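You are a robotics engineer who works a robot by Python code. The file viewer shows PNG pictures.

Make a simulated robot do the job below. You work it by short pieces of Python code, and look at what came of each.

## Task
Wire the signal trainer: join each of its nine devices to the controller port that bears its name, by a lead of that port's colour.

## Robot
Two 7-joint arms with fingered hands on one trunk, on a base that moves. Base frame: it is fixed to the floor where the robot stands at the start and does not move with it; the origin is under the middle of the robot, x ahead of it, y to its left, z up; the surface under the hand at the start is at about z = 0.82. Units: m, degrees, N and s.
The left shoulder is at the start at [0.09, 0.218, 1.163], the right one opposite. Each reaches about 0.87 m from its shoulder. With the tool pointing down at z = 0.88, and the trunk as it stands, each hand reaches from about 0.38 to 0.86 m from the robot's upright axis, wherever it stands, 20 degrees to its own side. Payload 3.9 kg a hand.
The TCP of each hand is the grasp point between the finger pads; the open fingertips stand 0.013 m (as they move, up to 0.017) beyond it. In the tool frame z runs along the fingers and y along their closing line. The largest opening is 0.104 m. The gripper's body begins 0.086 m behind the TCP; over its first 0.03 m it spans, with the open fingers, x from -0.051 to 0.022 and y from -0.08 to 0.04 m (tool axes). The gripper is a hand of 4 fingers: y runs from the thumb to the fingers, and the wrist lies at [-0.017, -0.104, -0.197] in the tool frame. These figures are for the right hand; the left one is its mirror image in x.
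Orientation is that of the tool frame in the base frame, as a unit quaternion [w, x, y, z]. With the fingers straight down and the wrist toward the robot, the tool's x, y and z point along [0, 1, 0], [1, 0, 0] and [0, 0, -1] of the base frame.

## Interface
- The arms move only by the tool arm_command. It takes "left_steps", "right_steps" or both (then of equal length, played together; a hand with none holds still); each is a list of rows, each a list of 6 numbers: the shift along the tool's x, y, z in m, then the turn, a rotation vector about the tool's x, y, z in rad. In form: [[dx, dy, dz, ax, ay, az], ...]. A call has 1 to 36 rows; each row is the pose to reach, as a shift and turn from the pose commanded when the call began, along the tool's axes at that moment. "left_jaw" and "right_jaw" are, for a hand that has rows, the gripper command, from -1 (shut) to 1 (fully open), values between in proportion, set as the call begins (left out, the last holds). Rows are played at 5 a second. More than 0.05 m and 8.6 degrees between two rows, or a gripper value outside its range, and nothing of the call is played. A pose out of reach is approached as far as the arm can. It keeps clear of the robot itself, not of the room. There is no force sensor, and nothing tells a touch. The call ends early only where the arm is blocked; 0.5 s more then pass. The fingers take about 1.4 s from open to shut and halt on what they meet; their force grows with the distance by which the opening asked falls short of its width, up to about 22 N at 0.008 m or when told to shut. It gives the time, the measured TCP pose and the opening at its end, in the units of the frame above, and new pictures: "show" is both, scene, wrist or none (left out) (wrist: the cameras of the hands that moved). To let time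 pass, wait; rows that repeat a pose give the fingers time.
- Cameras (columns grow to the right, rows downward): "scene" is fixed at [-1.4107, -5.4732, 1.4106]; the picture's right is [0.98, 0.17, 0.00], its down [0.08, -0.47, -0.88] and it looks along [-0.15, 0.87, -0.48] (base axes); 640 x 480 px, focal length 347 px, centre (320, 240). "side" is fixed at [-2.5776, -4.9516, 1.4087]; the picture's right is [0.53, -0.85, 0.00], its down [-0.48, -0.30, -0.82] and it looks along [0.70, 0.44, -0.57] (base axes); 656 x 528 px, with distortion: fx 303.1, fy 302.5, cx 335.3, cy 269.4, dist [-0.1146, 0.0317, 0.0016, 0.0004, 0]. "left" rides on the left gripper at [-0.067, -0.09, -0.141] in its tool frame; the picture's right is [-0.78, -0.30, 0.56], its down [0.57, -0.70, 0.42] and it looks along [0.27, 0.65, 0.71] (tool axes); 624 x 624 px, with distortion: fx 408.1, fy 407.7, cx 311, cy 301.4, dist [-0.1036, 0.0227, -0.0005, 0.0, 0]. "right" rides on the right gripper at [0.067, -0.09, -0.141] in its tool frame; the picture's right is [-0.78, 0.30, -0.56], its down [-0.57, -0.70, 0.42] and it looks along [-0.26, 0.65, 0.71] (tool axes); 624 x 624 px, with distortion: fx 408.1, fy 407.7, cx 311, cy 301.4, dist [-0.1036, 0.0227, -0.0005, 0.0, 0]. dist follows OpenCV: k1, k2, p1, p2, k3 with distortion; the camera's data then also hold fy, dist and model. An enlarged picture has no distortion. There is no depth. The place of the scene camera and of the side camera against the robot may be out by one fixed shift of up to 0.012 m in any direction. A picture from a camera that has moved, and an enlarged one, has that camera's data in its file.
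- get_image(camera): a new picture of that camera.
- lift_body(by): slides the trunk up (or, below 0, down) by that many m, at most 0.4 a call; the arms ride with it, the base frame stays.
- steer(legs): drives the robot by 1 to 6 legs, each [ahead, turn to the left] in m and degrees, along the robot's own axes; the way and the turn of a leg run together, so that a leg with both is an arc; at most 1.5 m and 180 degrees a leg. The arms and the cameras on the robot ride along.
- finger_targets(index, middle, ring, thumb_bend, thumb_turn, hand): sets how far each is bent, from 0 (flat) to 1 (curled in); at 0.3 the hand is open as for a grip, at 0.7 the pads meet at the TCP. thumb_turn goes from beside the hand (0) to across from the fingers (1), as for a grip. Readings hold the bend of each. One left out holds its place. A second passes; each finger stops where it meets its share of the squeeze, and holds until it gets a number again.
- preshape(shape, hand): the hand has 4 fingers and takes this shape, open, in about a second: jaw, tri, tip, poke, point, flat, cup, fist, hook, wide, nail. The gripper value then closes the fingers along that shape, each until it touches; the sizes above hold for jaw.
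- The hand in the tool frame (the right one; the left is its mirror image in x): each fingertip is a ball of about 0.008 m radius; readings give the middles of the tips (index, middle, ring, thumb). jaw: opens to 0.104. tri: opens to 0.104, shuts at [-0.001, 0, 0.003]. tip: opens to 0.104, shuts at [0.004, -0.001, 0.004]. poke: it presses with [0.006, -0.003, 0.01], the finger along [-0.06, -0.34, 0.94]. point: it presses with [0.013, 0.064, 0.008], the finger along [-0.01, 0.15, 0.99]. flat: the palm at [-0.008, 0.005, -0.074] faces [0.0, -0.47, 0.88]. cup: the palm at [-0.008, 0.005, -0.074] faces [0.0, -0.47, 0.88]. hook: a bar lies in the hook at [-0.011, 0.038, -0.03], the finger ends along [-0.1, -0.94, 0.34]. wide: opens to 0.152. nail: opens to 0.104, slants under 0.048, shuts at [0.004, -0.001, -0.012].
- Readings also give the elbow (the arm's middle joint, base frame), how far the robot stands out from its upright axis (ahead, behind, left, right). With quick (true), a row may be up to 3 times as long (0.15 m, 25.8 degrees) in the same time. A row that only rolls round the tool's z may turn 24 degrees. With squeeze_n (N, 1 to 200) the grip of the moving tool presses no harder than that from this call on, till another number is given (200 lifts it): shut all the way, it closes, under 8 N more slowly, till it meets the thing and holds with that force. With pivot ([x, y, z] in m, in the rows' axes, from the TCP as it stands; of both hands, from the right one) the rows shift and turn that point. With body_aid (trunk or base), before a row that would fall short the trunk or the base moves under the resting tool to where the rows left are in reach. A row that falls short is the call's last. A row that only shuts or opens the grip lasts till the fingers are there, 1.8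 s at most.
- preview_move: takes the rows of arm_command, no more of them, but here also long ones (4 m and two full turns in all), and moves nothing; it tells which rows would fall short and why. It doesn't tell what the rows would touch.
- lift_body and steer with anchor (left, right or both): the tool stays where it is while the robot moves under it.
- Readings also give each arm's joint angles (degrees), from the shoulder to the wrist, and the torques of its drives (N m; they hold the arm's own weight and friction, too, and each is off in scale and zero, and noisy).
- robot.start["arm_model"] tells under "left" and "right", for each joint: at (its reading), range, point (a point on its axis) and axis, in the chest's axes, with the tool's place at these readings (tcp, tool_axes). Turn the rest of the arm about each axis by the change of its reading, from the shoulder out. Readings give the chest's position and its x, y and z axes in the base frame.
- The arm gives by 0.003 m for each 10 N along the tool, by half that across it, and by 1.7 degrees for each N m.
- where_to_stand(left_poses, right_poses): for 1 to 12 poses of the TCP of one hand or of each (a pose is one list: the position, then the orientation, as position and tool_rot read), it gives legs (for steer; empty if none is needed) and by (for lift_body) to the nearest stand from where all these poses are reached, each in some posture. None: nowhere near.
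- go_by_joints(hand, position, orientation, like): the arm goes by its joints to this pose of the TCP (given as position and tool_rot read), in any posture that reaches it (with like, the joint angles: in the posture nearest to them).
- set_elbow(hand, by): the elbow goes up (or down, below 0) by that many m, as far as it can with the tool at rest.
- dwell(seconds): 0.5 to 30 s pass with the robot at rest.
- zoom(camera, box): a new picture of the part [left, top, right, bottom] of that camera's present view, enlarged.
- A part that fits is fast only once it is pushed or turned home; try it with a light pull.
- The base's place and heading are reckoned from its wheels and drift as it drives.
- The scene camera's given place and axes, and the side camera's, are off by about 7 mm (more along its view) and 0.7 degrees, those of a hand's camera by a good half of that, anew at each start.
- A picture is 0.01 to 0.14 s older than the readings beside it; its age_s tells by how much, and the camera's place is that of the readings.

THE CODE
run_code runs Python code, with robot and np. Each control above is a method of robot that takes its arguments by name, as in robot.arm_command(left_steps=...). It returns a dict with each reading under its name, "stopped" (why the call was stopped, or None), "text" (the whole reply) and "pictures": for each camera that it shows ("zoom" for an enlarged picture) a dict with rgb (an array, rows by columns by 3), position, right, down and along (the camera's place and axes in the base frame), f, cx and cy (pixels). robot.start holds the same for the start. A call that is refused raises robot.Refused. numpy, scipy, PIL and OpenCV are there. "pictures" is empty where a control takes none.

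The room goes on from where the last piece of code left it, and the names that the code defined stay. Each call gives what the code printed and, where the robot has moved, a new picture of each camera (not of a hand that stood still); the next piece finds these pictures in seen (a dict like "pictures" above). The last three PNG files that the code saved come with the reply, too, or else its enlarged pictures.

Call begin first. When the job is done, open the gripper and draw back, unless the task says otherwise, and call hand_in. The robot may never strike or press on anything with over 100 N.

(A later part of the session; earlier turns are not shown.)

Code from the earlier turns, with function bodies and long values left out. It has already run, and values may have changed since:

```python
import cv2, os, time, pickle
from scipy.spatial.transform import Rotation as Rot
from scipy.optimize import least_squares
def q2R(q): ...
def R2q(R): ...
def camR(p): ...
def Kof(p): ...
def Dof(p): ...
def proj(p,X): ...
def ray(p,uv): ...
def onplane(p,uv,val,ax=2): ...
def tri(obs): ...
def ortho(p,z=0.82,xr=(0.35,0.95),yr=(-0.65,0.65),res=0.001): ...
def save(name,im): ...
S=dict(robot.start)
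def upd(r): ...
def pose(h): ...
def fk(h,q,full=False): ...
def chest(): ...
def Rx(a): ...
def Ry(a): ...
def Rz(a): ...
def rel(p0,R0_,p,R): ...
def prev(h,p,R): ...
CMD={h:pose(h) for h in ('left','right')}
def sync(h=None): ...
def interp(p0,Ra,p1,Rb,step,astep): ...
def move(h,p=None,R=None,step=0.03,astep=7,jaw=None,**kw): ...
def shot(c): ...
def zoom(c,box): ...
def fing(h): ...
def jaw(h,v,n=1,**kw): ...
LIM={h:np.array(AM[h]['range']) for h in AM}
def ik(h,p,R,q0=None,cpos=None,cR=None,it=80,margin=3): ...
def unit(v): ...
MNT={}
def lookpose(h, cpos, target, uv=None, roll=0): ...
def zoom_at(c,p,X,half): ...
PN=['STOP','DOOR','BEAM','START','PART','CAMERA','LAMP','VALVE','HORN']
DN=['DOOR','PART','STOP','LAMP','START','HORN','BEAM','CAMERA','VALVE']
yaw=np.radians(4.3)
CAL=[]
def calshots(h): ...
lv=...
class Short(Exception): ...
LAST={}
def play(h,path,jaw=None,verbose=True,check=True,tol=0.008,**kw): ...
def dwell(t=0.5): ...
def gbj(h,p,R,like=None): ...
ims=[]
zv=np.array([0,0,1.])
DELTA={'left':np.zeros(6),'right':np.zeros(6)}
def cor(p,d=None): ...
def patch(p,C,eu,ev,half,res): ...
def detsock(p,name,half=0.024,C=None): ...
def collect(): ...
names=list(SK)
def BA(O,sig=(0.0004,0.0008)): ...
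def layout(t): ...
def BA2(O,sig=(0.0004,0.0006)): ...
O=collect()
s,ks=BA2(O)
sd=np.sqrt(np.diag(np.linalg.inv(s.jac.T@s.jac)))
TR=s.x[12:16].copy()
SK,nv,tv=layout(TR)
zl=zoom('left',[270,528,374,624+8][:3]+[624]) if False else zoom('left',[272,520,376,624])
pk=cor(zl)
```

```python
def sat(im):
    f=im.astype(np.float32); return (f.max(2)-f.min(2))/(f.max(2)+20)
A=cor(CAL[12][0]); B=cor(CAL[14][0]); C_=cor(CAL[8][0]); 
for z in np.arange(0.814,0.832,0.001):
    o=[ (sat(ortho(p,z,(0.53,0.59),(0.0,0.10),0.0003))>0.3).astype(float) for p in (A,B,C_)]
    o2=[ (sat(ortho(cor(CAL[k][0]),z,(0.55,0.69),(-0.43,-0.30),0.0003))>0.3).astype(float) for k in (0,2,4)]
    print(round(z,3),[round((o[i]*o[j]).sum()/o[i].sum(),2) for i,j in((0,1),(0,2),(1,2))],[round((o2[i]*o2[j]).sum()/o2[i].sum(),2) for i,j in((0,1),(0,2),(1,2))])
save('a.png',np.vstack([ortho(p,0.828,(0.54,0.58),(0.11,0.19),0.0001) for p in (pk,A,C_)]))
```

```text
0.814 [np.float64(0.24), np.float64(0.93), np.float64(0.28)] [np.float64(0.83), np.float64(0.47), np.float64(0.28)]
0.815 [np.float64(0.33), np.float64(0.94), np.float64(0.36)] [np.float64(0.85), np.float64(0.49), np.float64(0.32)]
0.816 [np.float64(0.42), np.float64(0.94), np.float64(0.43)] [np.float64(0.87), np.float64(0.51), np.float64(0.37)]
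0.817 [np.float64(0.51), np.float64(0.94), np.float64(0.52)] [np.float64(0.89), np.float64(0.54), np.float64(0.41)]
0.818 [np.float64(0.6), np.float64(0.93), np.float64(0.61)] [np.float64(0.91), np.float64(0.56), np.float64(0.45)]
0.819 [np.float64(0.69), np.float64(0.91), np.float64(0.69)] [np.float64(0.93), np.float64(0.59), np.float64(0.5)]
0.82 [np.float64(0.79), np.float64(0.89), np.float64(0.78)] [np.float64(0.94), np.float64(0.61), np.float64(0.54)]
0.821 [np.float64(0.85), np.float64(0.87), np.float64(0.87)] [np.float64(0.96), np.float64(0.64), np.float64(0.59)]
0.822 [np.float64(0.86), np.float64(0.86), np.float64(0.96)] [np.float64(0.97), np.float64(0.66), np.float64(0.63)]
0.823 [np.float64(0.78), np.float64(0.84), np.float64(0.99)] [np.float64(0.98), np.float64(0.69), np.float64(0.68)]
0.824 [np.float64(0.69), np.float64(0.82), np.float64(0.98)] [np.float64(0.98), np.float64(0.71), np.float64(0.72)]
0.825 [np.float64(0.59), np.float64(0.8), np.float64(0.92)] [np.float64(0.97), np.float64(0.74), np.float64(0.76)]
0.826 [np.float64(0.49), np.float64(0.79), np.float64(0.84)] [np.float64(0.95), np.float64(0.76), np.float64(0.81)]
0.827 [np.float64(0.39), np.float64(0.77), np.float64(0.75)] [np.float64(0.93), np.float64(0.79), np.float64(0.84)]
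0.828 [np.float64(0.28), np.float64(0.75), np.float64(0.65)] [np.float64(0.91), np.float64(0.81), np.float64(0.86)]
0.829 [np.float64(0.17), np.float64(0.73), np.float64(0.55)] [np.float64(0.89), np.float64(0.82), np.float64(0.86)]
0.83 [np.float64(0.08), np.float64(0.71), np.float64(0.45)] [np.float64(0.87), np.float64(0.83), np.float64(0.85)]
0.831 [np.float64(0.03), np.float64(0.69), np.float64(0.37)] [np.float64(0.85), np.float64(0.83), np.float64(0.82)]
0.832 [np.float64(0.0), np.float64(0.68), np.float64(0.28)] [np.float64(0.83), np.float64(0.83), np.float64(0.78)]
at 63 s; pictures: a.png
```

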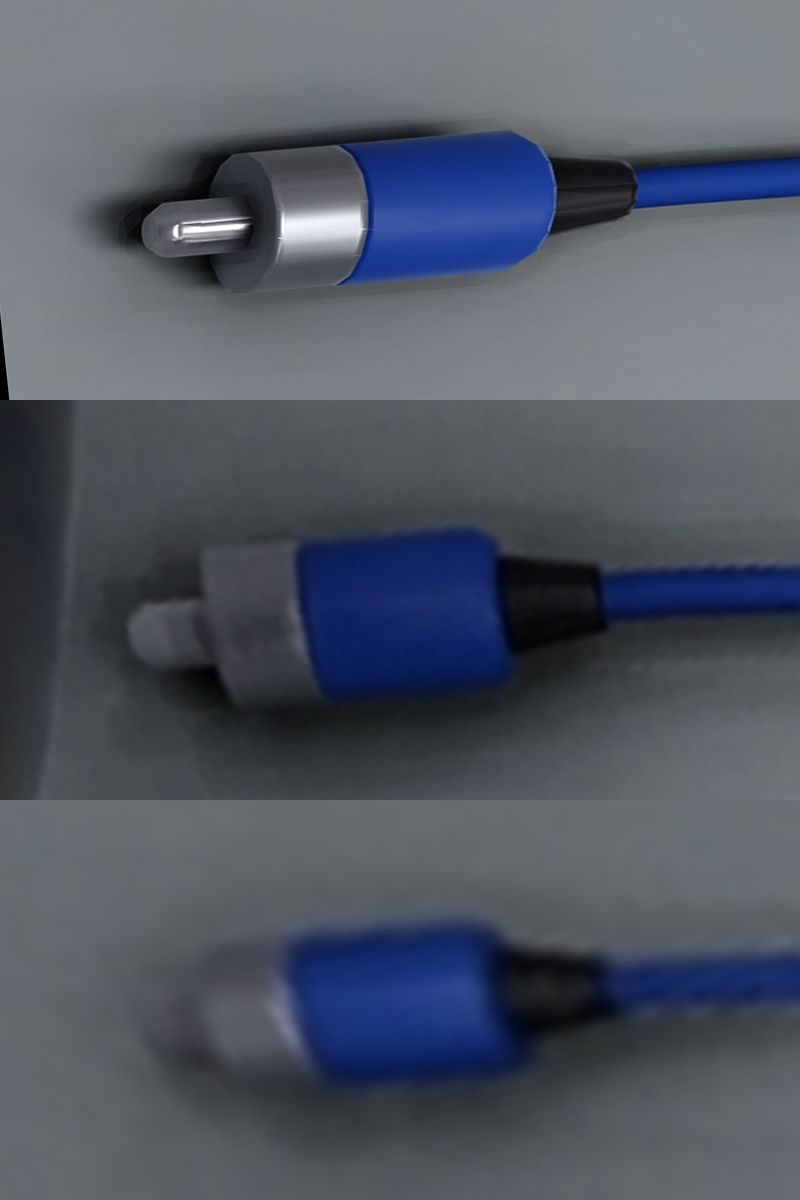

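```python
ZT=0.8207; RP=0.007
def gframe(h,th,n=None):
    sx=1 if h=='right' else -1
    g=np.array([0.0043*sx,-0.0003,0.003]); n=unit([0.247*sx,0.967,0.055]) if n is None else unit(n)
    a=np.array([sx*np.sin(np.radians(th)),0,np.cos(np.radians(th))]); a=unit(a-n*(a@n))
    up=np.cross(a,n); up=up if up[2]<0 else -up
    return g,np.array([a,np.cross(up,a),up]).T     # columns: plug axis, left, up (tool axes)
def gpose(G,C,yawd,roll=0,pitch=0):
    g,F=G; W=Rz(yawd)@Ry(pitch)@Rx(roll); R=W@F.T
    return np.array(C)-R@g,R
G=gframe('right',55); print(G)
print('wrist',G[1].T@(np.array([-0.017,-0.104,-0.197])-G[0]),'cam',G[1].T@(MNT['right'][0]-G[0]))
for nm,t in (('mid',[-0.0115,-0.0042,-0.0464]),('ring',[-0.0297,-0.0063,-0.0541]),('ringk',[-0.034,0.03,-0.045])): print(nm,G[1].T@(np.array(t)-G[0]))
seeds=[[30,40,0,100,0,-60,60],[30,40,0,100,60,-60,0],[30,60,-30,90,-30,-70,100],[40,40,-20,80,90,-60,-30]]
def bestik(h,p,R,**kw):
    out=[ik(h,p,R,q0=s0,**kw) for s0 in seeds]; out=[o for o in out if o[1]<0.002]
    if not out: return None
    mid=LIM[h].mean(1); rng=(LIM[h][:,1]-LIM[h][:,0])/2
    return min(out,key=lambda o:np.abs((o[0]-mid)/rng).max())
for bx in (0.1,0.17):
  print('base',bx)
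  for n in ('pSTOP','pHORN','dDOOR','dPART','dSTOP','dBEAM','dVALVE'):
    for ro in (0,25):
        p,R=gpose(G,SK[n]-nv*0.017,5,roll=ro); o=bestik('right',p,R,cpos=[bx,0,1.15]); print(n,ro,None if o is None else (o[0].round(),o[2][3].round(2),o[2][5].round(2)))
  for C in ([0.785,-0.445],[0.7,-0.37],[0.6,-0.185],[0.47,-0.28],[0.47,-0.475],[0.56,0.14],[0.44,0.235],[0.455,0.33]):
    p,R=gpose(G,C+[0.829],90); o=bestik('right',p,R,cpos=[bx,0,1.15]); print(C,None if o is None else (o[0].round(),o[2][3].round(2),o[2][5].round(2)))
```

```text
(array([ 0.0043, -0.0003,  0.003 ]), array([[ 0.7831, -0.2471,  0.5707],
       [-0.2328, -0.9674, -0.0994],
       [ 0.5767, -0.055 , -0.8151]]))
wrist [-0.1079  0.1166  0.1612] cam [-0.0139  0.0791  0.1616]
mid [-0.04    0.0104  0.0316]
ring [-0.0582  0.0173  0.0277]
ringk [-0.0647 -0.0172  0.0143]
base 0.1
pSTOP 0 (array([  47.,  -17.,  -29.,   52.,  -30., -104.,  151.]), array([ 0.37, -0.1 ,  0.97]), array([0.64, 0.11, 1.02]))
pSTOP 25 (array([  40.,  -13.,  -22.,   72.,  -16., -101.,  149.]), array([ 0.36, -0.12,  0.95]), array([0.65, 0.03, 1.06]))
pHORN 0 (array([ 30.,   5.,   0.,  79., -33., -86., 115.]), array([ 0.35, -0.23,  0.91]), array([ 0.67, -0.24,  1.02]))
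pHORN 25 (array([ 35.,   6.,  12.,  81., -12., -93., 110.]), array([ 0.37, -0.24,  0.93]), array([ 0.68, -0.32,  1.06]))
dDOOR 0 None
dDOOR 25 None
dPART 0 None
dPART 25 (array([  75.,  -18.,  -26.,   42.,    5., -102.,  164.]), array([ 0.42, -0.06,  1.08]), array([0.67, 0.16, 1.16]))
dSTOP 0 (array([  67.,  -18.,  -23.,   42.,  -23., -108.,  148.]), array([ 0.41, -0.07,  1.05]), array([0.68, 0.14, 1.13]))
dSTOP 25 (array([  59.,  -15.,  -15.,   62.,  -12., -108.,  149.]), array([ 0.41, -0.1 ,  1.02]), array([0.68, 0.06, 1.16]))
dBEAM 0 (array([ 45.,   5.,   9.,  73., -35., -90., 105.]), array([ 0.41, -0.22,  0.97]), array([ 0.71, -0.26,  1.13]))
dBEAM 25 (array([  50.,   13.,   14.,   72.,   -9., -100.,  108.]), array([ 0.42, -0.25,  0.99]), array([ 0.72, -0.34,  1.16]))
dVALVE 0 (array([ 52.,  26.,  17.,  50., -21., -73.,  97.]), array([ 0.43, -0.32,  1.03]), array([ 0.73, -0.46,  1.13]))
dVALVE 25 (array([ 66.,  38.,  13.,  28.,   7., -78.,  95.]), array([ 0.45, -0.35,  1.11]), array([ 0.73, -0.54,  1.16]))
[0.785, -0.445] (array([ 34.,  52., -14.,  58.,  83., -56.,  11.]), array([ 0.34, -0.43,  1.03]), array([ 0.67, -0.55,  0.99]))
[0.7, -0.37] (array([  8.,  59.,  -9.,  96.,  73., -50.,  35.]), array([ 0.23, -0.47,  1.  ]), array([ 0.58, -0.48,  0.99]))
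[0.6, -0.185] (array([ -9.,  25.,  -9., 128.,  30., -68.,  49.]), array([ 0.15, -0.34,  0.89]), array([ 0.48, -0.29,  0.99]))
[0.47, -0.28] None
[0.47, -0.475] (array([-27.,  35.,  37., 115.,  79., -75.,   8.]), array([ 0.06, -0.4 ,  0.94]), array([ 0.35, -0.58,  0.99]))
[0.56, 0.14] (array([ 21.,  15., -62., 112.,  -6., -75., 101.]), array([ 0.29, -0.26,  0.89]), array([0.44, 0.03, 0.99]))
[0.44, 0.235] (array([ 18.,   1., -79., 107., -21., -85., 112.]), array([ 0.26, -0.19,  0.88]), array([0.32, 0.13, 0.99]))
[0.455, 0.33] (array([ 32., -14., -80.,  86., -13., -82., 121.]), array([ 0.31, -0.11,  0.91]), array([0.34, 0.22, 0.99]))
base 0.17
pSTOP 0 (array([  31.,  -20.,  -33.,   70.,  -43., -110.,  145.]), array([ 0.39, -0.1 ,  0.93]), array([0.64, 0.11, 1.02]))
pSTOP 25 (array([  26.,  -16.,  -28.,   87.,  -24., -107.,  147.]), array([ 0.38, -0.12,  0.91]), array([0.65, 0.03, 1.06]))
pHORN 0 (array([ 17.,   3.,  -2.,  96., -36., -90., 111.]), array([ 0.36, -0.23,  0.88]), array([ 0.67, -0.24,  1.02]))
pHORN 25 (array([ 23.,   3.,  11.,  99., -13., -99., 107.]), array([ 0.38, -0.23,  0.9 ]), array([ 0.68, -0.32,  1.06]))
dDOOR 0 None
dDOOR 25 None
dPART 0 None
dPART 25 None
dSTOP 0 None
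dSTOP 25 None
dBEAM 0 (array([ 34.,   3.,   8.,  92., -37., -97., 100.]), array([ 0.43, -0.22,  0.93]), array([ 0.71, -0.26,  1.13]))
dBEAM 25 (array([  42.,    3.,   22.,   91.,  -19., -107.,   99.]), array([ 0.46, -0.22,  0.96]), array([ 0.72, -0.34,  1.16]))
dVALVE 0 (array([ 38.,  23.,  21.,  74., -20., -83.,  91.]), array([ 0.45, -0.32,  0.97]), array([ 0.73, -0.46,  1.13]))
dVALVE 25 (array([ 38.,  55.,  -5.,  70.,  40., -89., 112.]), array([ 0.42, -0.44,  1.05]), array([ 0.73, -0.54,  1.16]))
[0.785, -0.445] (array([ 14.,  60.,  -7.,  80.,  84., -54.,  19.]), array([ 0.33, -0.47,  1.01]), array([ 0.67, -0.55,  0.99]))
[0.7, -0.37] (array([-10.,  62.,   0., 110.,  73., -47.,  37.]), array([ 0.23, -0.48,  1.01]), array([ 0.58, -0.48,  0.99]))
[0.6, -0.185] (array([-19.,  71., -22., 139.,  23., -39.,  89.]), array([ 0.2 , -0.49,  1.05]), array([ 0.48, -0.29,  0.99]))
[0.47, -0.28] None
[0.47, -0.475] (array([-36.,  28.,  45., 121.,  83., -78.,   2.]), array([ 0.08, -0.36,  0.95]), array([ 0.35, -0.58,  0.99]))
[0.56, 0.14] (array([  1.,   7., -63., 118., -22., -76.,  90.]), array([ 0.26, -0.23,  0.86]), array([0.44, 0.03, 0.99]))
[0.44, 0.235] (array([ -3.,  -3., -84., 108., -39., -83., 104.]), array([ 0.23, -0.18,  0.86]), array([0.32, 0.13, 0.99]))
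[0.455, 0.33] (array([ 13., -18., -85.,  87., -29., -84., 115.]), array([ 0.3 , -0.1 ,  0.89]), array([0.34, 0.22, 0.99]))
at 63 s; pictures: none, as the robot has not moved
```

```python
DIM=dict(rb=0.0069,rp=0.0027,lp=0.010,lc=0.008,lb=0.026)
def contour(P,a,cam):
    # P shoulder centre, a axis (to the tip). returns points, tangents, part names
    v=unit(cam-P); e1=unit(np.cross(a,v)); e2=np.cross(e1,a)   # e2 toward the camera
    D=DIM; pts=[];tan=[];nm=[]
    dist=(cam-P)@e2
    def side(r,s0,s1,n,name):
        k=r/dist
        for sg in (1,-1):
            for s_ in np.linspace(s0,s1,n): pts.append(P+a*s_+r*(sg*e1*np.sqrt(1-k*k)+e2*k)); tan.append(a); nm.append(name)
    def arc(r,s_,angs,name):
        for t in np.radians(angs): pts.append(P+a*s_+r*(e1*np.sin(t)+e2*np.cos(t))); tan.append(e1*np.cos(t)-e2*np.sin(t)); nm.append(name)
    ca=v@a
    side(D['rb'],-D['lb']+0.002,-D['lc']-0.001,12,'barrel')
    side(D['rb'],-D['lc']+0.001,-0.001,5,'collar')
    hid=max(0,-ca/np.sqrt(1-ca*ca))*np.sqrt(D['rb']**2-D['rp']**2)
    s1=D['lp']-D['rp']
    if hid+0.001<s1: side(D['rp'],hid+0.001,s1,5,'pin')
    arc(D['rb'],-D['lc'],np.linspace(-70,70,13),'seam')
    arc(D['rb'],0,np.r_[np.linspace(-75,-30,4),np.linspace(30,75,4)] if ca>0 else np.linspace(-75,75,10),'rim')
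    c=P+a*s1; v2=unit(cam-c); e1=unit(np.cross(a,v2)); e3=np.cross(v2,e1)
    for t in np.radians(np.linspace(-70,70,9)): pts.append(c+D['rp']*(e1*np.sin(t)+e3*np.cos(t))); tan.append(e1*np.cos(t)-e3*np.sin(t)); nm.append('tip')
    return np.array(pts),np.array(tan),np.array(nm)
def overlay(p,P,a,im=None,col=(0,255,0)):
    p=cor(p); im=p['rgb'].copy() if im is None else im
    pts,_,_=contour(P,a,p['position'])
    for u,v in proj(p,pts): cv2.circle(im,(int(round(u*16)),int(round(v*16))),20,col,-1,cv2.LINE_AA,4)
    return im
def mark(im,p,X,col=(255,0,255),r=4):
    for u,v in proj(cor(p),np.atleast_2d(X)):
        if abs(u)<5000 and abs(v)<5000: cv2.circle(im,(int(round(u*16)),int(round(v*16))),int(r*16),col,1,cv2.LINE_AA,4)
    return im
def fitplug(pics,P,a,prior=None,ranges=(0.003,0.002,0.0012,0.0007,0.0005),dark=None,verbose=False):
    pics=[cor(p) for p in pics]; P=np.array(P,float); a=unit(a)
    labs=[cv2.GaussianBlur(cv2.cvtColor(p['rgb'],cv2.COLOR_RGB2LAB).astype(np.float32),(0,0),1.2) for p in pics]
    for rg in ranges:
        b1=unit(np.cross(a,[0.1,0.2,1])); b2=np.cross(a,b1); meas=[]
        for p,L in zip(pics,labs):
            pts,tan,nm=contour(P,a,p['position']); uv=proj(p,pts); t=proj(p,pts+tan*1e-4)-uv
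            t/=np.linalg.norm(t,axis=1,keepdims=True); n=np.c_[-t[:,1],t[:,0]]
            sc=p['f']/((P-p['position'])@p['along']); k=max(2,int(rg*sc)); o=np.arange(-k-1,k+2,dtype=float)
            g=0
            for dt in (-2,0,2):
                XY=(uv[:,None]+n[:,None]*o[None,:,None]+t[:,None]*dt).astype(np.float32)
                g=g+cv2.remap(L,XY[...,0],XY[...,1],cv2.INTER_LINEAR,borderMode=cv2.BORDER_REPLICATE)/3
            d=g[:,2:]-g[:,:-2]; col=np.isin(nm,['barrel','seam'])
            mag=np.sqrt((d[...,0]*np.where(col,0.15,1)[:,None])**2+d[...,1]**2+d[...,2]**2)
            m2=mag*np.exp(-0.5*(o[1:-1]/k*1.2)**2)
            j=np.clip(m2.argmax(1),1,mag.shape[1]-2); I=np.arange(len(j))
            y0,y1,y2=mag[I,j-1],mag[I,j],mag[I,j+1]; off=o[1:-1][j]+np.clip(0.5*(y0-y2)/np.minimum(y0-2*y1+y2,-1e-6),-1,1)
            H,W=L.shape[:2]; w=np.clip((y1-2)/8,0,1)*((uv[:,0]>2)&(uv[:,0]<W-3)&(uv[:,1]>2)&(uv[:,1]<H-3))
            if dark is not None:
                for c,r in dark:   # spheres that may hide the plug
                    dd=pts-p['position']; ln=np.linalg.norm(dd,axis=1); dd/=ln[:,None]; al=dd@(c-p['position'])
                    w=w*~((np.linalg.norm(np.cross(dd,c-p['position']),axis=1)<r)&(al<ln+r))
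            meas.append((p,pts,uv+n*off[:,None],n,w,sc))
        def f(x):
            R=Rot.from_rotvec(b1*x[3]+b2*x[4]).as_matrix(); r=[]
            for p,pts,tg,n,w,sc in meas: r.append(((proj(p,(pts-P)@R.T+P+x[:3])-tg)*n).sum(1)/sc/0.00015*w)
            if prior is not None: r.append(np.array(prior(P+x[:3],R@a)))
            r.append(x/np.array([.02,.02,.02,1,1]))
            return np.concatenate(r)
        nE=sum(len(m[1]) for m in meas); fs=max(1,rg/0.0006)
        def loss(z):
            rho=np.vstack([np.log1p(z),1/(1+z),-1/(1+z)**2]); rho[0,nE:]=z[nE:]; rho[1,nE:]=1; rho[2,nE:]=0; return rho
        s=least_squares(f,np.zeros(5),x_scale=[1e-3]*3+[0.05]*2,loss=loss,f_scale=fs,max_nfev=30)
        P=P+s.x[:3]; a=Rot.from_rotvec(b1*s.x[3]+b2*s.x[4]).as_matrix()@a
    w=np.concatenate([m[4] for m in meas]); inl=((np.abs(s.fun[:nE])<1.5)&(w>0.3)).sum()
    return P,a,int(inl),nE
def tprior(P,a): return [(P[2]-a[2]*0.013-ZT-RP)/0.0003,a[2]/0.03]
P,a,i,n=fitplug([pk],[0.5575,0.167,0.8277],[-0.08,1,0],tprior); print(P,a,i,n)
save('a.png',overlay(pk,P,a))
```

```text
[0.5578 0.1649 0.8277] [-0.0852  0.9963 -0.0091] 57 74
at 63 s; pictures: a.png
```

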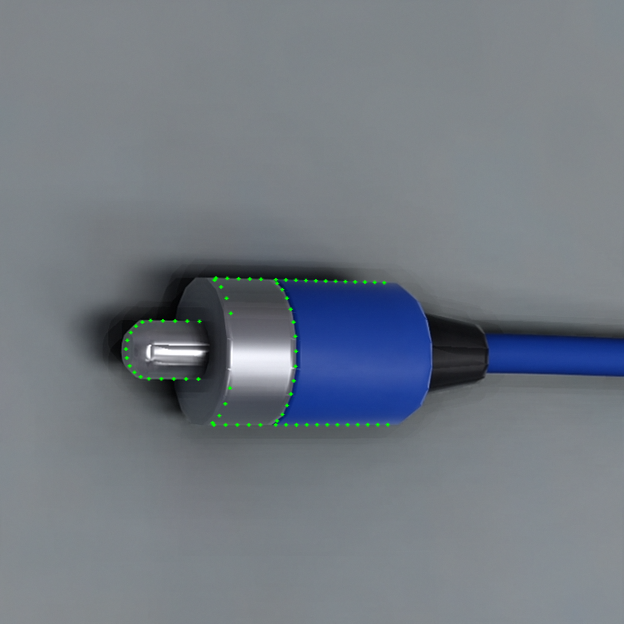

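```python
DIM['lp']=0.0103
_play_filter=('time','left','right','trunk travel','robot x','stands out','chest')
import inspect
def play(h,path,jaw=None,verbose=True,check=True,tol=0.008,**kw):
    r=None
    for i in range(0,len(path),36):
        seg=path[i:i+36]; p0,Ra=CMD[h]
        rows=[rel(p0,Ra,p,R) for p,R in seg]
        if check and (np.abs(np.array(rows)).max()>1e-6):
            t=robot.preview_move(**{h+'_steps':rows})['text']
            if not t.startswith('every row is in reach'): raise Short('preview: '+t)
        args={h+'_steps':rows}
        if jaw is not None and i==0: args[h+'_jaw']=float(jaw)
        r=upd(robot.arm_command(**args,**kw)); LAST['r']=r
        CMD[h]=(np.array(seg[-1][0]),np.array(seg[-1][1]))
        p,R=pose(h); e=p-CMD[h][0]; ea=np.degrees(Rot.from_matrix(R@CMD[h][1].T).as_rotvec())
        extra=[l for l in r['text'].split('\n') if not l.startswith(('time','left_','right_','left joints allow','right joints allow','trunk travel','robot x','stands out','chest'))]
        if extra: print('NOTE',extra)
        if r['stopped'] or np.linalg.norm(e)>tol or np.linalg.norm(ea)>4:
            sync(h); raise Short(f"{h} stopped={r['stopped']} at {p} err {e} {ea} q {S[h+'_joint angles']}")
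    if verbose: print(h,'at',p,'err mm',(e*1000).round(1),'deg',ea.round(1),'w',S[h+'_width'],'q',S[h+'_joint angles'],'elbow z',S[h+'_elbow'][2])
    return r
def sockobs(h,names_=None):
    p=shot(h); out=[]; pc=cor(p); todo=[]
    for n in (names_ or SK):
        uv=proj(pc,SK[n])
        if (SK[n]-pc['position'])@pc['along']>0.03 and 15<uv[0]<609 and 15<uv[1]<609: todo.append((n,uv))
    while todo:
        n,uv=todo[0]; near=[u for m,u in todo if np.abs(u-uv).max()<150]; c=(np.min(near,0)+np.max(near,0))/2
        if np.abs(np.array(near)-c).max()>80: c=uv
        c=np.clip(c,104,520); z=zoom(h,[c[0]-104,c[1]-104,c[0]+104,c[1]+104]); rest=[]
        for m,u in todo:
            d=detsock(z,m) if np.abs(u-c).max()<104 else None
            if d is not None: out.append((cor(z),m,d[0]))
            elif m!=n and np.abs(u-c).max()>75: rest.append((m,u))
        todo=rest
    return out
def locate(obs,apply=True,fixz=False):
    global TR,SK,nv,tv
    def f(t):
        P=layout(t)[0]; return np.r_[np.concatenate([(proj(p,P[n])-uv)/p['f']*408 for p,n,uv in obs]),(t[2]-TR[2])*(1e4 if fixz else 1)]
    s=least_squares(f,TR,x_scale=1e-3,loss='soft_l1',f_scale=0.3)
    print('locate n',len(obs),'rms',np.sqrt(np.mean(s.fun**2)).round(3),'change mm',((s.x-TR)*1000).round(2))
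    if apply: TR=s.x.copy(); SK,nv,tv=layout(TR)
    return s.x
def drive(legs,**kw):
    r=upd(robot.steer(legs=legs,**kw)); dwell(); sync(); print('base',S['robot x, y, heading'],r['stopped'],S['chest position'])
    return r
def lift(by,**kw):
    r=upd(robot.lift_body(by=by,**kw)); dwell(); sync(); print('chest',S['chest position'],r['stopped'])
move('left',[0.52,0.32,1.02])
move('right',[0.48,-0.42,1.03])
lift(0.06)
drive([[0.12,0]])
for h in ('right','left'): locate(sockobs(h),apply=(h=='right'))
```

```text
left at [0.5205 0.3212 1.017 ] err mm [ 0.5  1.2 -3. ] deg [-0.3 -0.3  0.1] w 0.0305 q [-19.8, 65.4, 24.2, 125.2, 95.5, -43.1, 54.3] elbow z 1.0406
right at [ 0.4775 -0.4173  1.0298] err mm [-2.5  2.7 -0.2] deg [ 0.1  0.1 -0.2] w 0.0501 q [-13.5, 34.0, 32.8, 140.9, 48.6, -66.8, 3.7] elbow z 0.9154
chest [-0.0001, -0.0001, 1.2046] None
base [0.1247, 0.0022, -0.0] None [0.1212, -0.0005, 1.2031]
locate n 7 rms 0.042 change mm [-0.34 -1.3  -1.82 -0.79]
locate n 13 rms 0.023 change mm [1.94 0.82 1.85 1.8 ]
at 69 s; pictures: scene, right, left, side, 144_zoom.png, 145_zoom.png, 146_zoom.png
```

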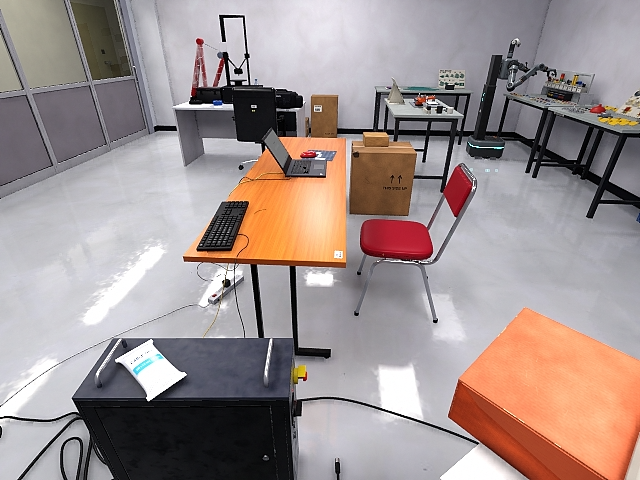

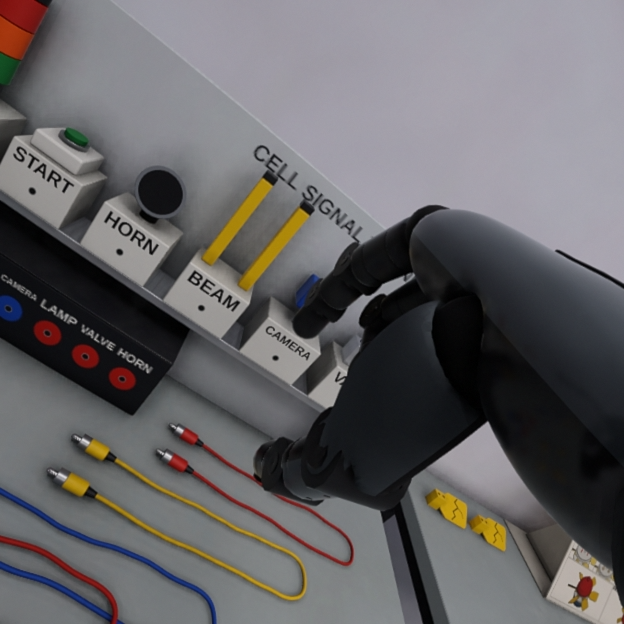

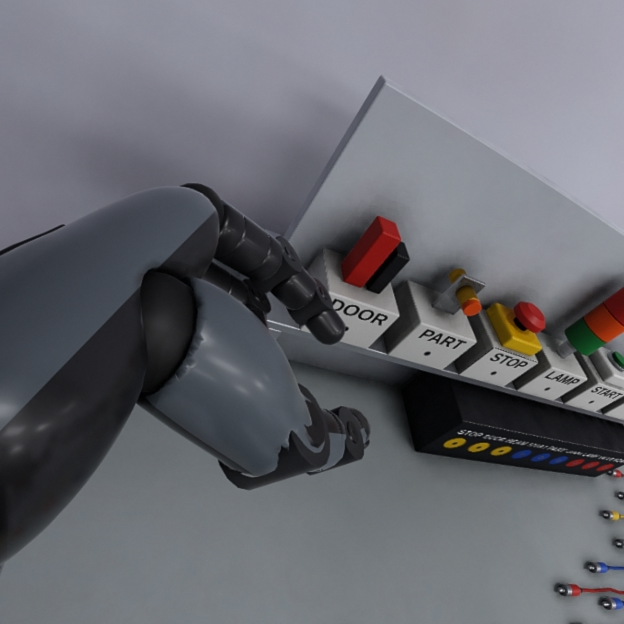

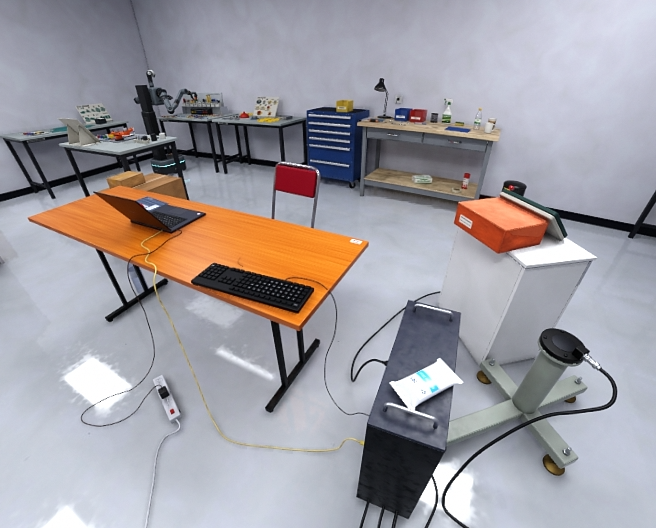

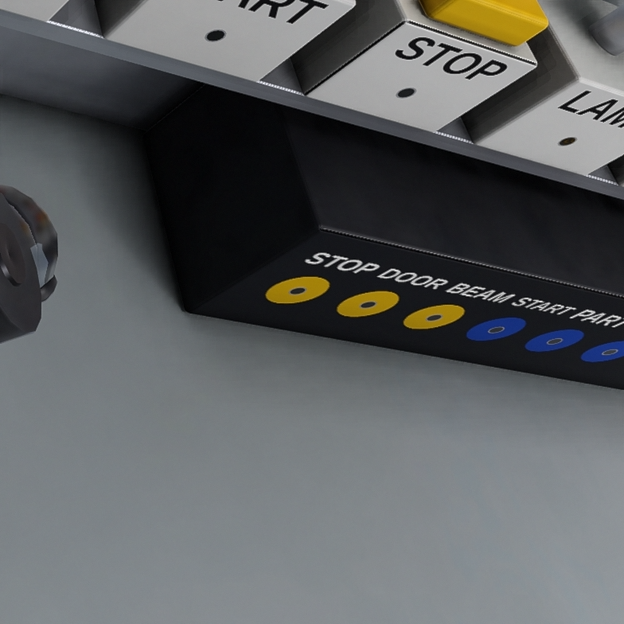

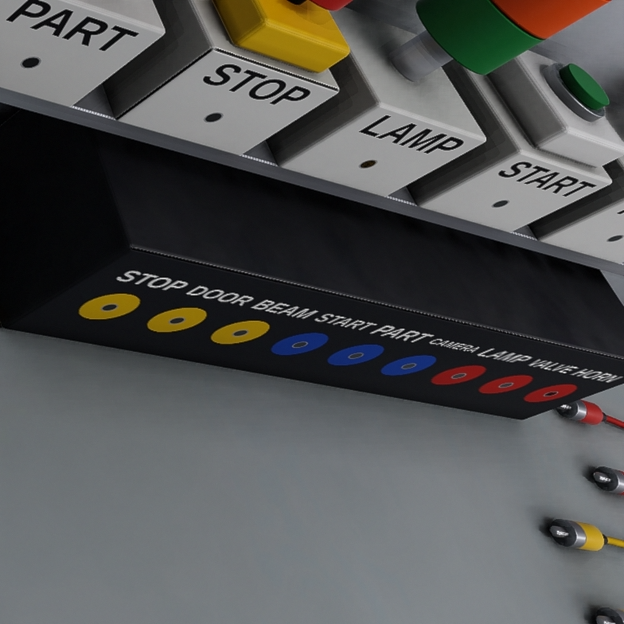

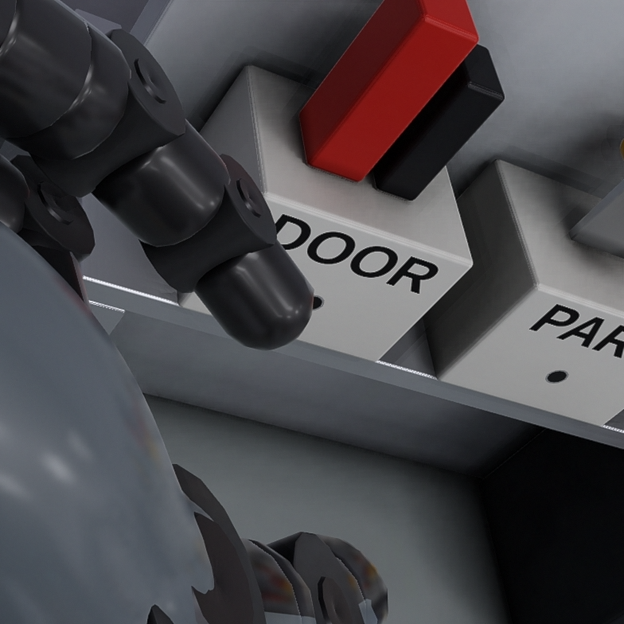

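```python
def small(name,ims,cols=None,size=None):
    ims=[i if size is None else cv2.resize(i,(size,size),interpolation=cv2.INTER_AREA) for i in ims]
    cols=cols or len(ims)
    while len(ims)%cols: ims.append(np.zeros_like(ims[0]))
    save(name,np.vstack([np.hstack(ims[i:i+cols]) for i in range(0,len(ims),cols)]))
G=gframe('right',57)
C=np.array([0.631,-0.187,ZT+RP])
p,R=gpose(G,C+[0,0,0.06],90); print(ik('right',p,R)[:2])
for ro in (-30,-60,-90):
    pl,Rl=lookpose('left',np.array([0.58,0.12,0.95]),C+[0,0,0.02],roll=ro); q,e,pts=ik('left',pl,Rl); print(ro,pl,q.round(),round(e,4),pts[3],pts[5])
jaw('right',-0.5)
move('right',p+[0,0,0.08],R); move('right',p,R)
pl,Rl=lookpose('left',np.array([0.58,0.12,0.95]),C+[0,0,0.02],roll=-60)
move('left',pl+[0,0,0.06],Rl); move('left',pl,Rl); dwell()
fing('right')
a=shot('left'); za=zoom_at('left',cor(a),C+[0,0,0.06],110)
b=shot('right'); zb=zoom_at('right',cor(b),C,60)
small('a.png',[za['rgb'],zb['rgb']])
```

```text
(array([ -5.995 ,  20.7879,  -7.7749, 127.0644,  26.8314, -72.7927,  45.5543]), np.float64(8.729461886462774e-05))
-30 [ 0.6641 -0.0163  0.8659] [ 22.  30. -29.  93. 100. -49. -37.] 0.0 [0.3321 0.3439 0.9767] [0.649  0.1927 0.9429]
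-60 [ 0.6382 -0.0124  0.8414] [ 19.  32. -31.  93. 100. -46. -11.] 0.0 [0.3131 0.3541 0.9722] [0.6239 0.2001 0.9082]
-90 [ 0.6037 -0.015   0.832 ] [ 14.  35. -35.  99.  98. -41.  21.] 0.0 [0.2873 0.371  0.9712] [0.5847 0.1998 0.8893]
right at [ 0.6312 -0.1916  0.9666] err mm [ 1.1  0.6 -1.2] deg [-0.1  0.1  0.2] w 0.0262 q [1.2, 24.1, -4.4, 133.6, 31.5, -84.8, 51.6] elbow z 0.9396
right at [ 0.6308 -0.1929  0.8877] err mm [ 0.7 -0.7 -0.1] deg [0.  0.1 0.3] w 0.0263 q [-5.8, 22.1, -8.1, 126.7, 27.6, -72.1, 46.0] elbow z 0.9325
left at [ 0.6403 -0.0127  0.9015] err mm [ 2.1 -0.3  0.1] deg [-0.1 -0.   0.1] w 0.0305 q [19.0, 34.6, -28.8, 102.2, 96.0, -46.6, 0.1] elbow z 0.9814
left at [ 0.6395 -0.0123  0.8399] err mm [ 1.3  0.1 -1.5] deg [-0.3  0.1 -0.2] w 0.0305 q [18.0, 30.2, -30.0, 92.8, 99.5, -46.9, -11.2] elbow z 0.9692
tip 0.0263 [0.61, 0.93, 0.95, 0.6, 1.0] [[0.0084, 0.0213, 0.0037], [-0.0114, -0.003, -0.0459], [-0.0293, -0.0068, -0.0538], [0.0002, -0.0221, 0.0034]]
at 79 s; pictures: scene, right, left, side, a.png
```

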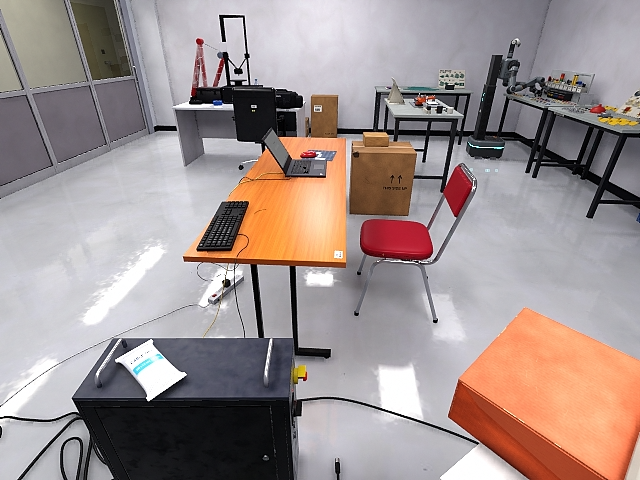

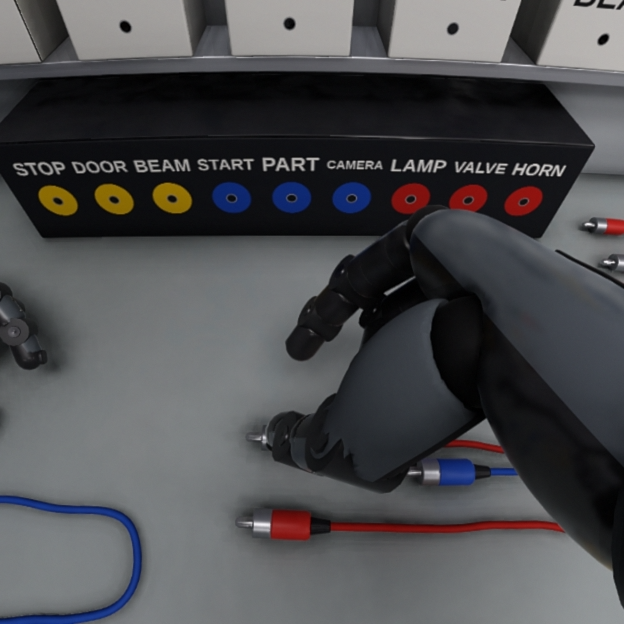

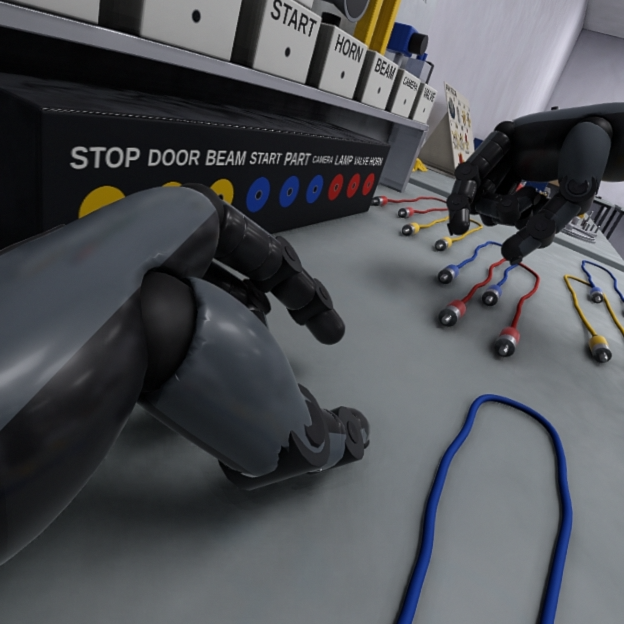

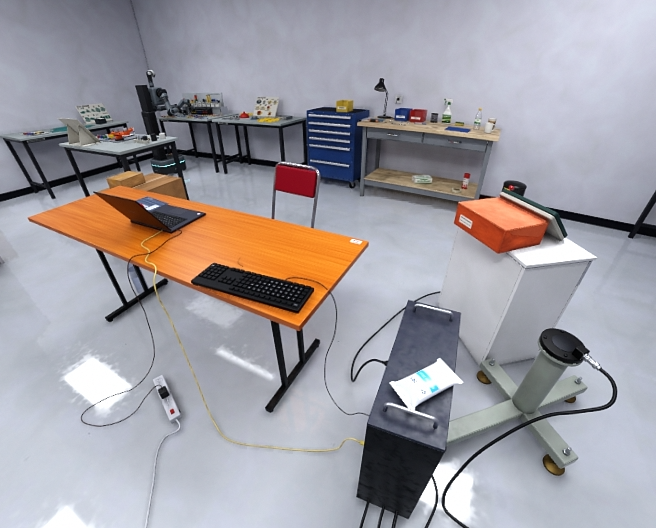

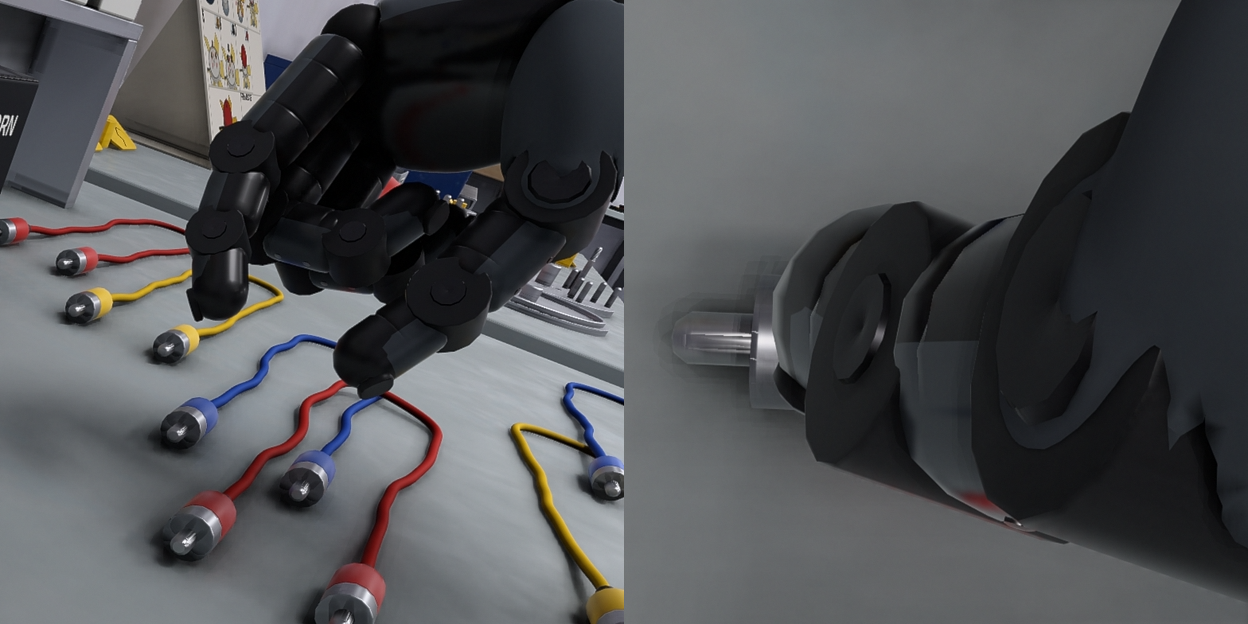

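```python
HS=np.array([[0.008,0.02,0.004,0.009],[0.012,0.032,-0.018,0.011],[0.014,0.04,-0.042,0.012],[0.014,0.025,-0.085,0.015],
[0,-0.022,0.003,0.009],[0,-0.045,-0.02,0.013],[0,-0.055,-0.055,0.016],[0,-0.05,-0.1,0.03],
[-0.011,0.035,-0.037,0.012],[-0.034,0.03,-0.043,0.012],[-0.0115,-0.004,-0.046,0.009],[-0.03,-0.007,-0.054,0.009],[-0.036,0.02,-0.085,0.015],
[-0.013,-0.02,-0.11,0.04],[-0.017,-0.07,-0.155,0.045],[-0.017,-0.104,-0.197,0.05],[0.067,-0.09,-0.141,0.03]])
HSN=['itip','idip','ipip','imcp','ttip','tip_','tmcp','tbase','mpip','rpip','mtip','rtip','rmcp','palm','w1','wrist','cam']
def spheres(h,p,R):
    s=HS.copy()
    if h=='left': s[:,0]*=-1
    return s[:,:3]@R.T+p,s[:,3]
def totr(X): d=np.asarray(X)-TR[:3]; return np.stack([d@nv,d@tv,d[...,2]],-1)   # depth, to the right, up
BOX={'ctrl':([0,-0.21,-0.05],[0.12,0.21,0.04]),'shelf':([0.025,-0.47,0.07],[0.16,0.47,0.085]),'dev':([0.035,-0.44,0.08],[0.12,0.44,0.15]),
'tops':([0.04,-0.44,0.15],[0.12,0.44,0.21]),'lamp':([0.045,-0.125,0.15],[0.1,-0.075,0.28]),'beam':([0.055,0.17,0.15],[0.1,0.23,0.28]),'back':([0.12,-0.48,-0.05],[0.2,0.48,0.36]),
'legR':([0.025,0.445,-0.05],[0.16,0.475,0.08]),'legL':([0.025,-0.475,-0.05],[0.16,-0.445,0.08])}
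def clear(h,p,R,skip=(),other=True):
    c,r=spheres(h,p,R); out=[]; t=totr(c); oh='left' if h=='right' else 'right'; c2,r2=spheres(oh,*CMD[oh])
    for i,n in enumerate(HSN):
        if n in skip: continue
        out.append((c[i,2]-r[i]-ZT,n,'table'))
        for b,(lo,hi) in BOX.items(): out.append((np.linalg.norm(np.maximum(0,np.maximum(lo-t[i],t[i]-hi)))-r[i],n,b))
        if other: out.append(((np.linalg.norm(c2-c[i],axis=1)-r2).min()-r[i],n,'other hand'))
    return min(out)
def move(h,p=None,R=None,step=0.03,astep=7,jaw=None,minc=0.01,skip=(),**kw):
    p0,Ra=CMD[h]
    p=p0 if p is None else np.array(p,float); R=Ra if R is None else R
    path=interp(p0,Ra,p,R,step,astep)
    if minc is not None:
        c0=clear(h,p0,Ra,skip)[0]; c=min(clear(h,a,b,skip) for a,b in path)
        if c[0]<min(minc,c0-0.0005): raise Short(f'clearance {c}')
    return play(h,path,jaw=jaw,**kw)
print(clear('left',*CMD['left']))
move('left',CMD['left'][0]+[0,0,0.03])
p,R=gpose(G,C+[0,-0.04,0.05],90); move('right',p,R); dwell()
b=shot('right'); zb=zoom_at('right',cor(b),C,55)
P,a,i,n=fitplug([zb],C+[0,0.017,0],[0,1,0],tprior,ranges=(0.005,0.003,0.002,0.0012,0.0007,0.0005)); print(P,a,i,n)
sa=shot('left'); za=zoom_at('left',cor(sa),C,55)
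small('a.png',[overlay(zb,P,a),overlay(za,P,a)])
locate(sockobs('right'),apply=False)
```

```text
(np.float64(0.0051172117360195335), 'ttip', 'table')
left at [ 0.6378 -0.012   0.87  ] err mm [-0.4  0.4 -1.4] deg [0.  0.  0.1] w 0.0305 q [18.4, 32.8, -29.8, 98.0, 97.4, -46.3, -5.1] elbow z 0.9771
right at [ 0.6291 -0.2319  0.8756] err mm [-1.   0.3 -2.2] deg [0.  0.1 0.3] w 0.0263 q [-7.5, 24.3, -2.9, 124.6, 33.7, -70.1, 41.3] elbow z 0.9396
[ 0.6253 -0.1696  0.8278] [-0.0406  0.9991  0.0142] 63 76
locate n 9 rms 0.024 change mm [-0.42  0.28  1.6   0.19]
at 81 s; pictures: scene, right, left, side, a.png
```

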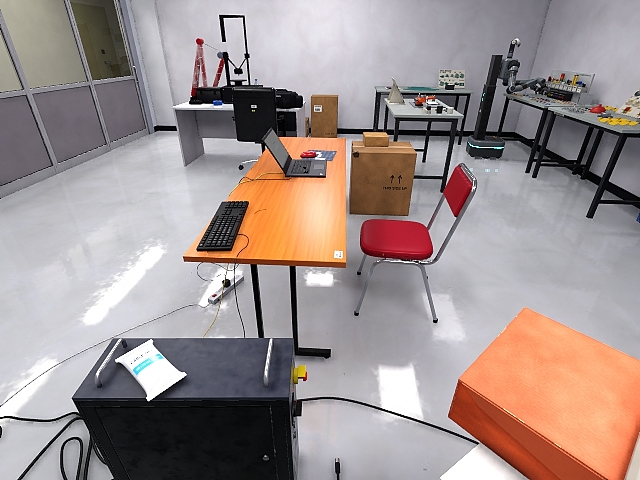

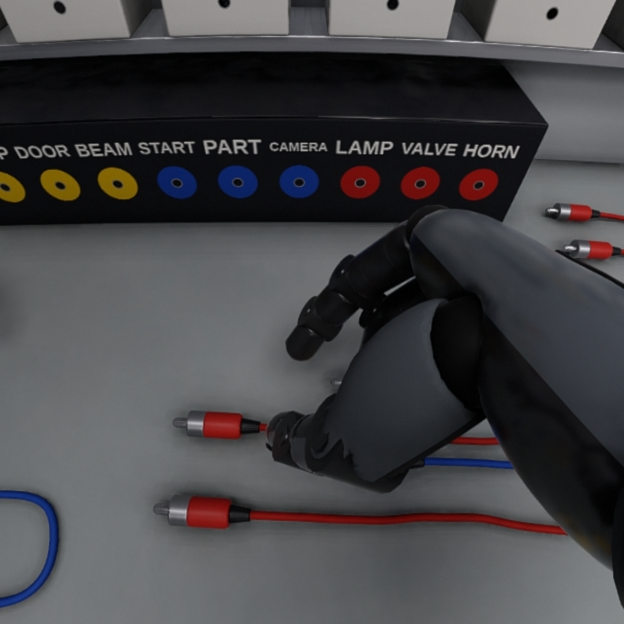

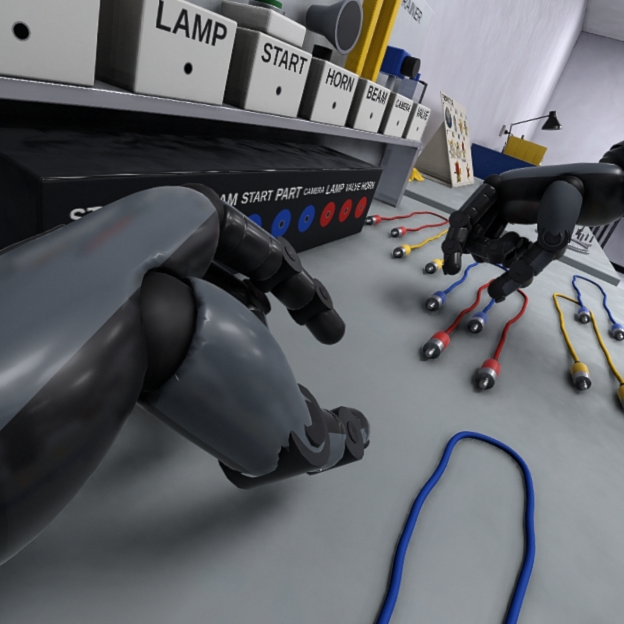

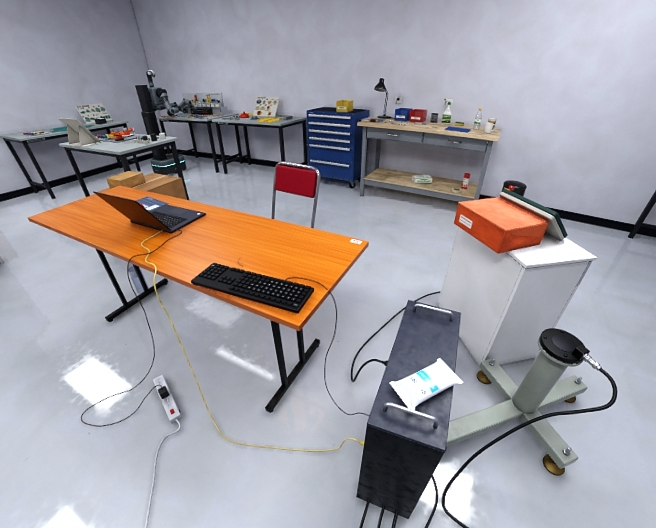

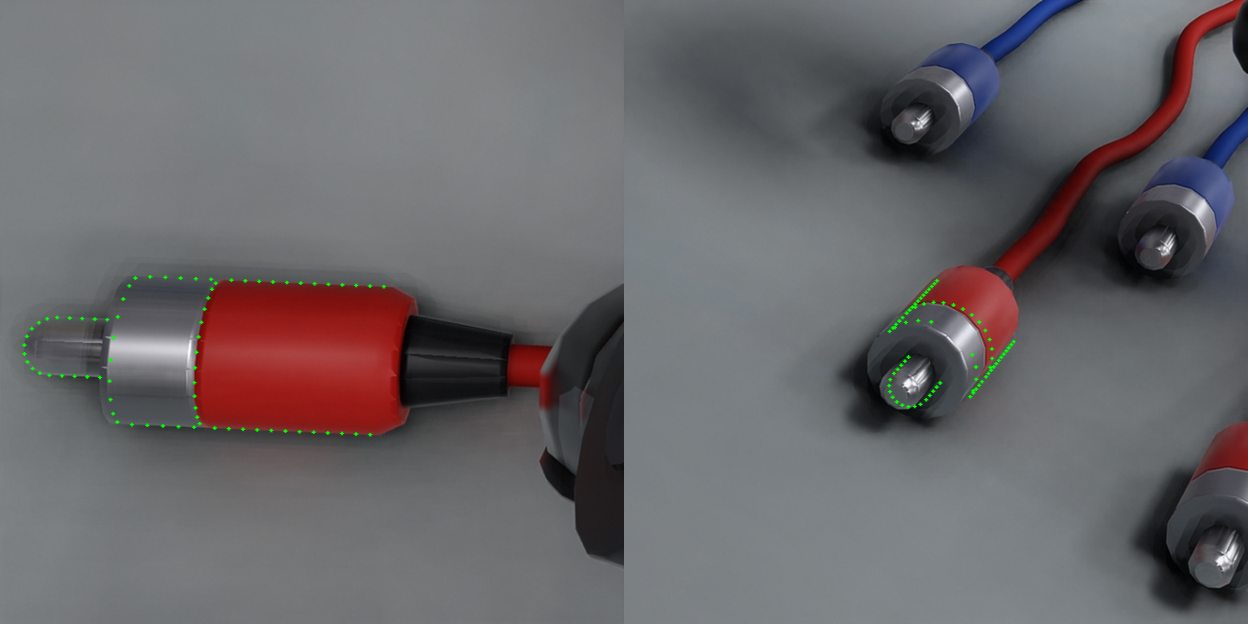

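```python
C=P-a*0.016; yd=np.degrees(np.arctan2(a[1],a[0]))
p,R=gpose(G,C+[0,0,0.03],yd); move('right',p,R)
p,R=gpose(G,C+[0,0,0.006],yd); move('right',p,R,step=0.008,minc=0.002); dwell(); print(pose('right')[0]-p, clear('right',p,R,skip=('itip','ttip')))
sa=shot('left'); za=zoom_at('left',cor(sa),C+[0,0,0.01],55)
p,R=gpose(G,C+[0,0,0.002],yd); move('right',p,R,step=0.002,minc=None); dwell(); print(pose('right')[0]-p); fing('right'); print(S['right_joint torques'])
za2=zoom_at('left',cor(sa),C+[0,0,0.01],55)
small('a.png',[za['rgb'],za2['rgb']])
```

```text
right at [ 0.6262 -0.1915  0.8575] err mm [ 1.  -0.7 -0.2] deg [-0.1  0.1 -0.2] w 0.0263 q [-7.9, 21.7, -9.1, 124.0, 28.2, -67.8, 42.5] elbow z 0.9337
right at [ 0.6253 -0.1911  0.8341] err mm [ 0.1 -0.3  0.4] deg [-0.1  0.1 -0.2] w 0.0263 q [-9.0, 21.0, -10.1, 121.2, 27.6, -64.3, 40.9] elbow z 0.9362
[-0.     -0.0005  0.0007] (np.float64(0.015784730108758582), 'rpip', 'table')
right at [ 0.6261 -0.1913  0.8314] err mm [ 0.9 -0.5  1.7] deg [-0.1  0.1 -0.2] w 0.0263 q [-9.1, 21.0, -10.1, 120.7, 27.6, -63.8, 40.7] elbow z 0.9362
[ 0.0007 -0.0004  0.0017]
tip 0.0263 [0.61, 0.93, 0.95, 0.6, 1.0] [[0.0084, 0.0213, 0.0037], [-0.0114, -0.003, -0.0459], [-0.0293, -0.0068, -0.0538], [0.0002, -0.0221, 0.0034]]
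[4.48, 3.56, 2.55, 10.13, -0.45, 0.86, -0.06]
at 84 s; pictures: scene, right, side, a.png
```

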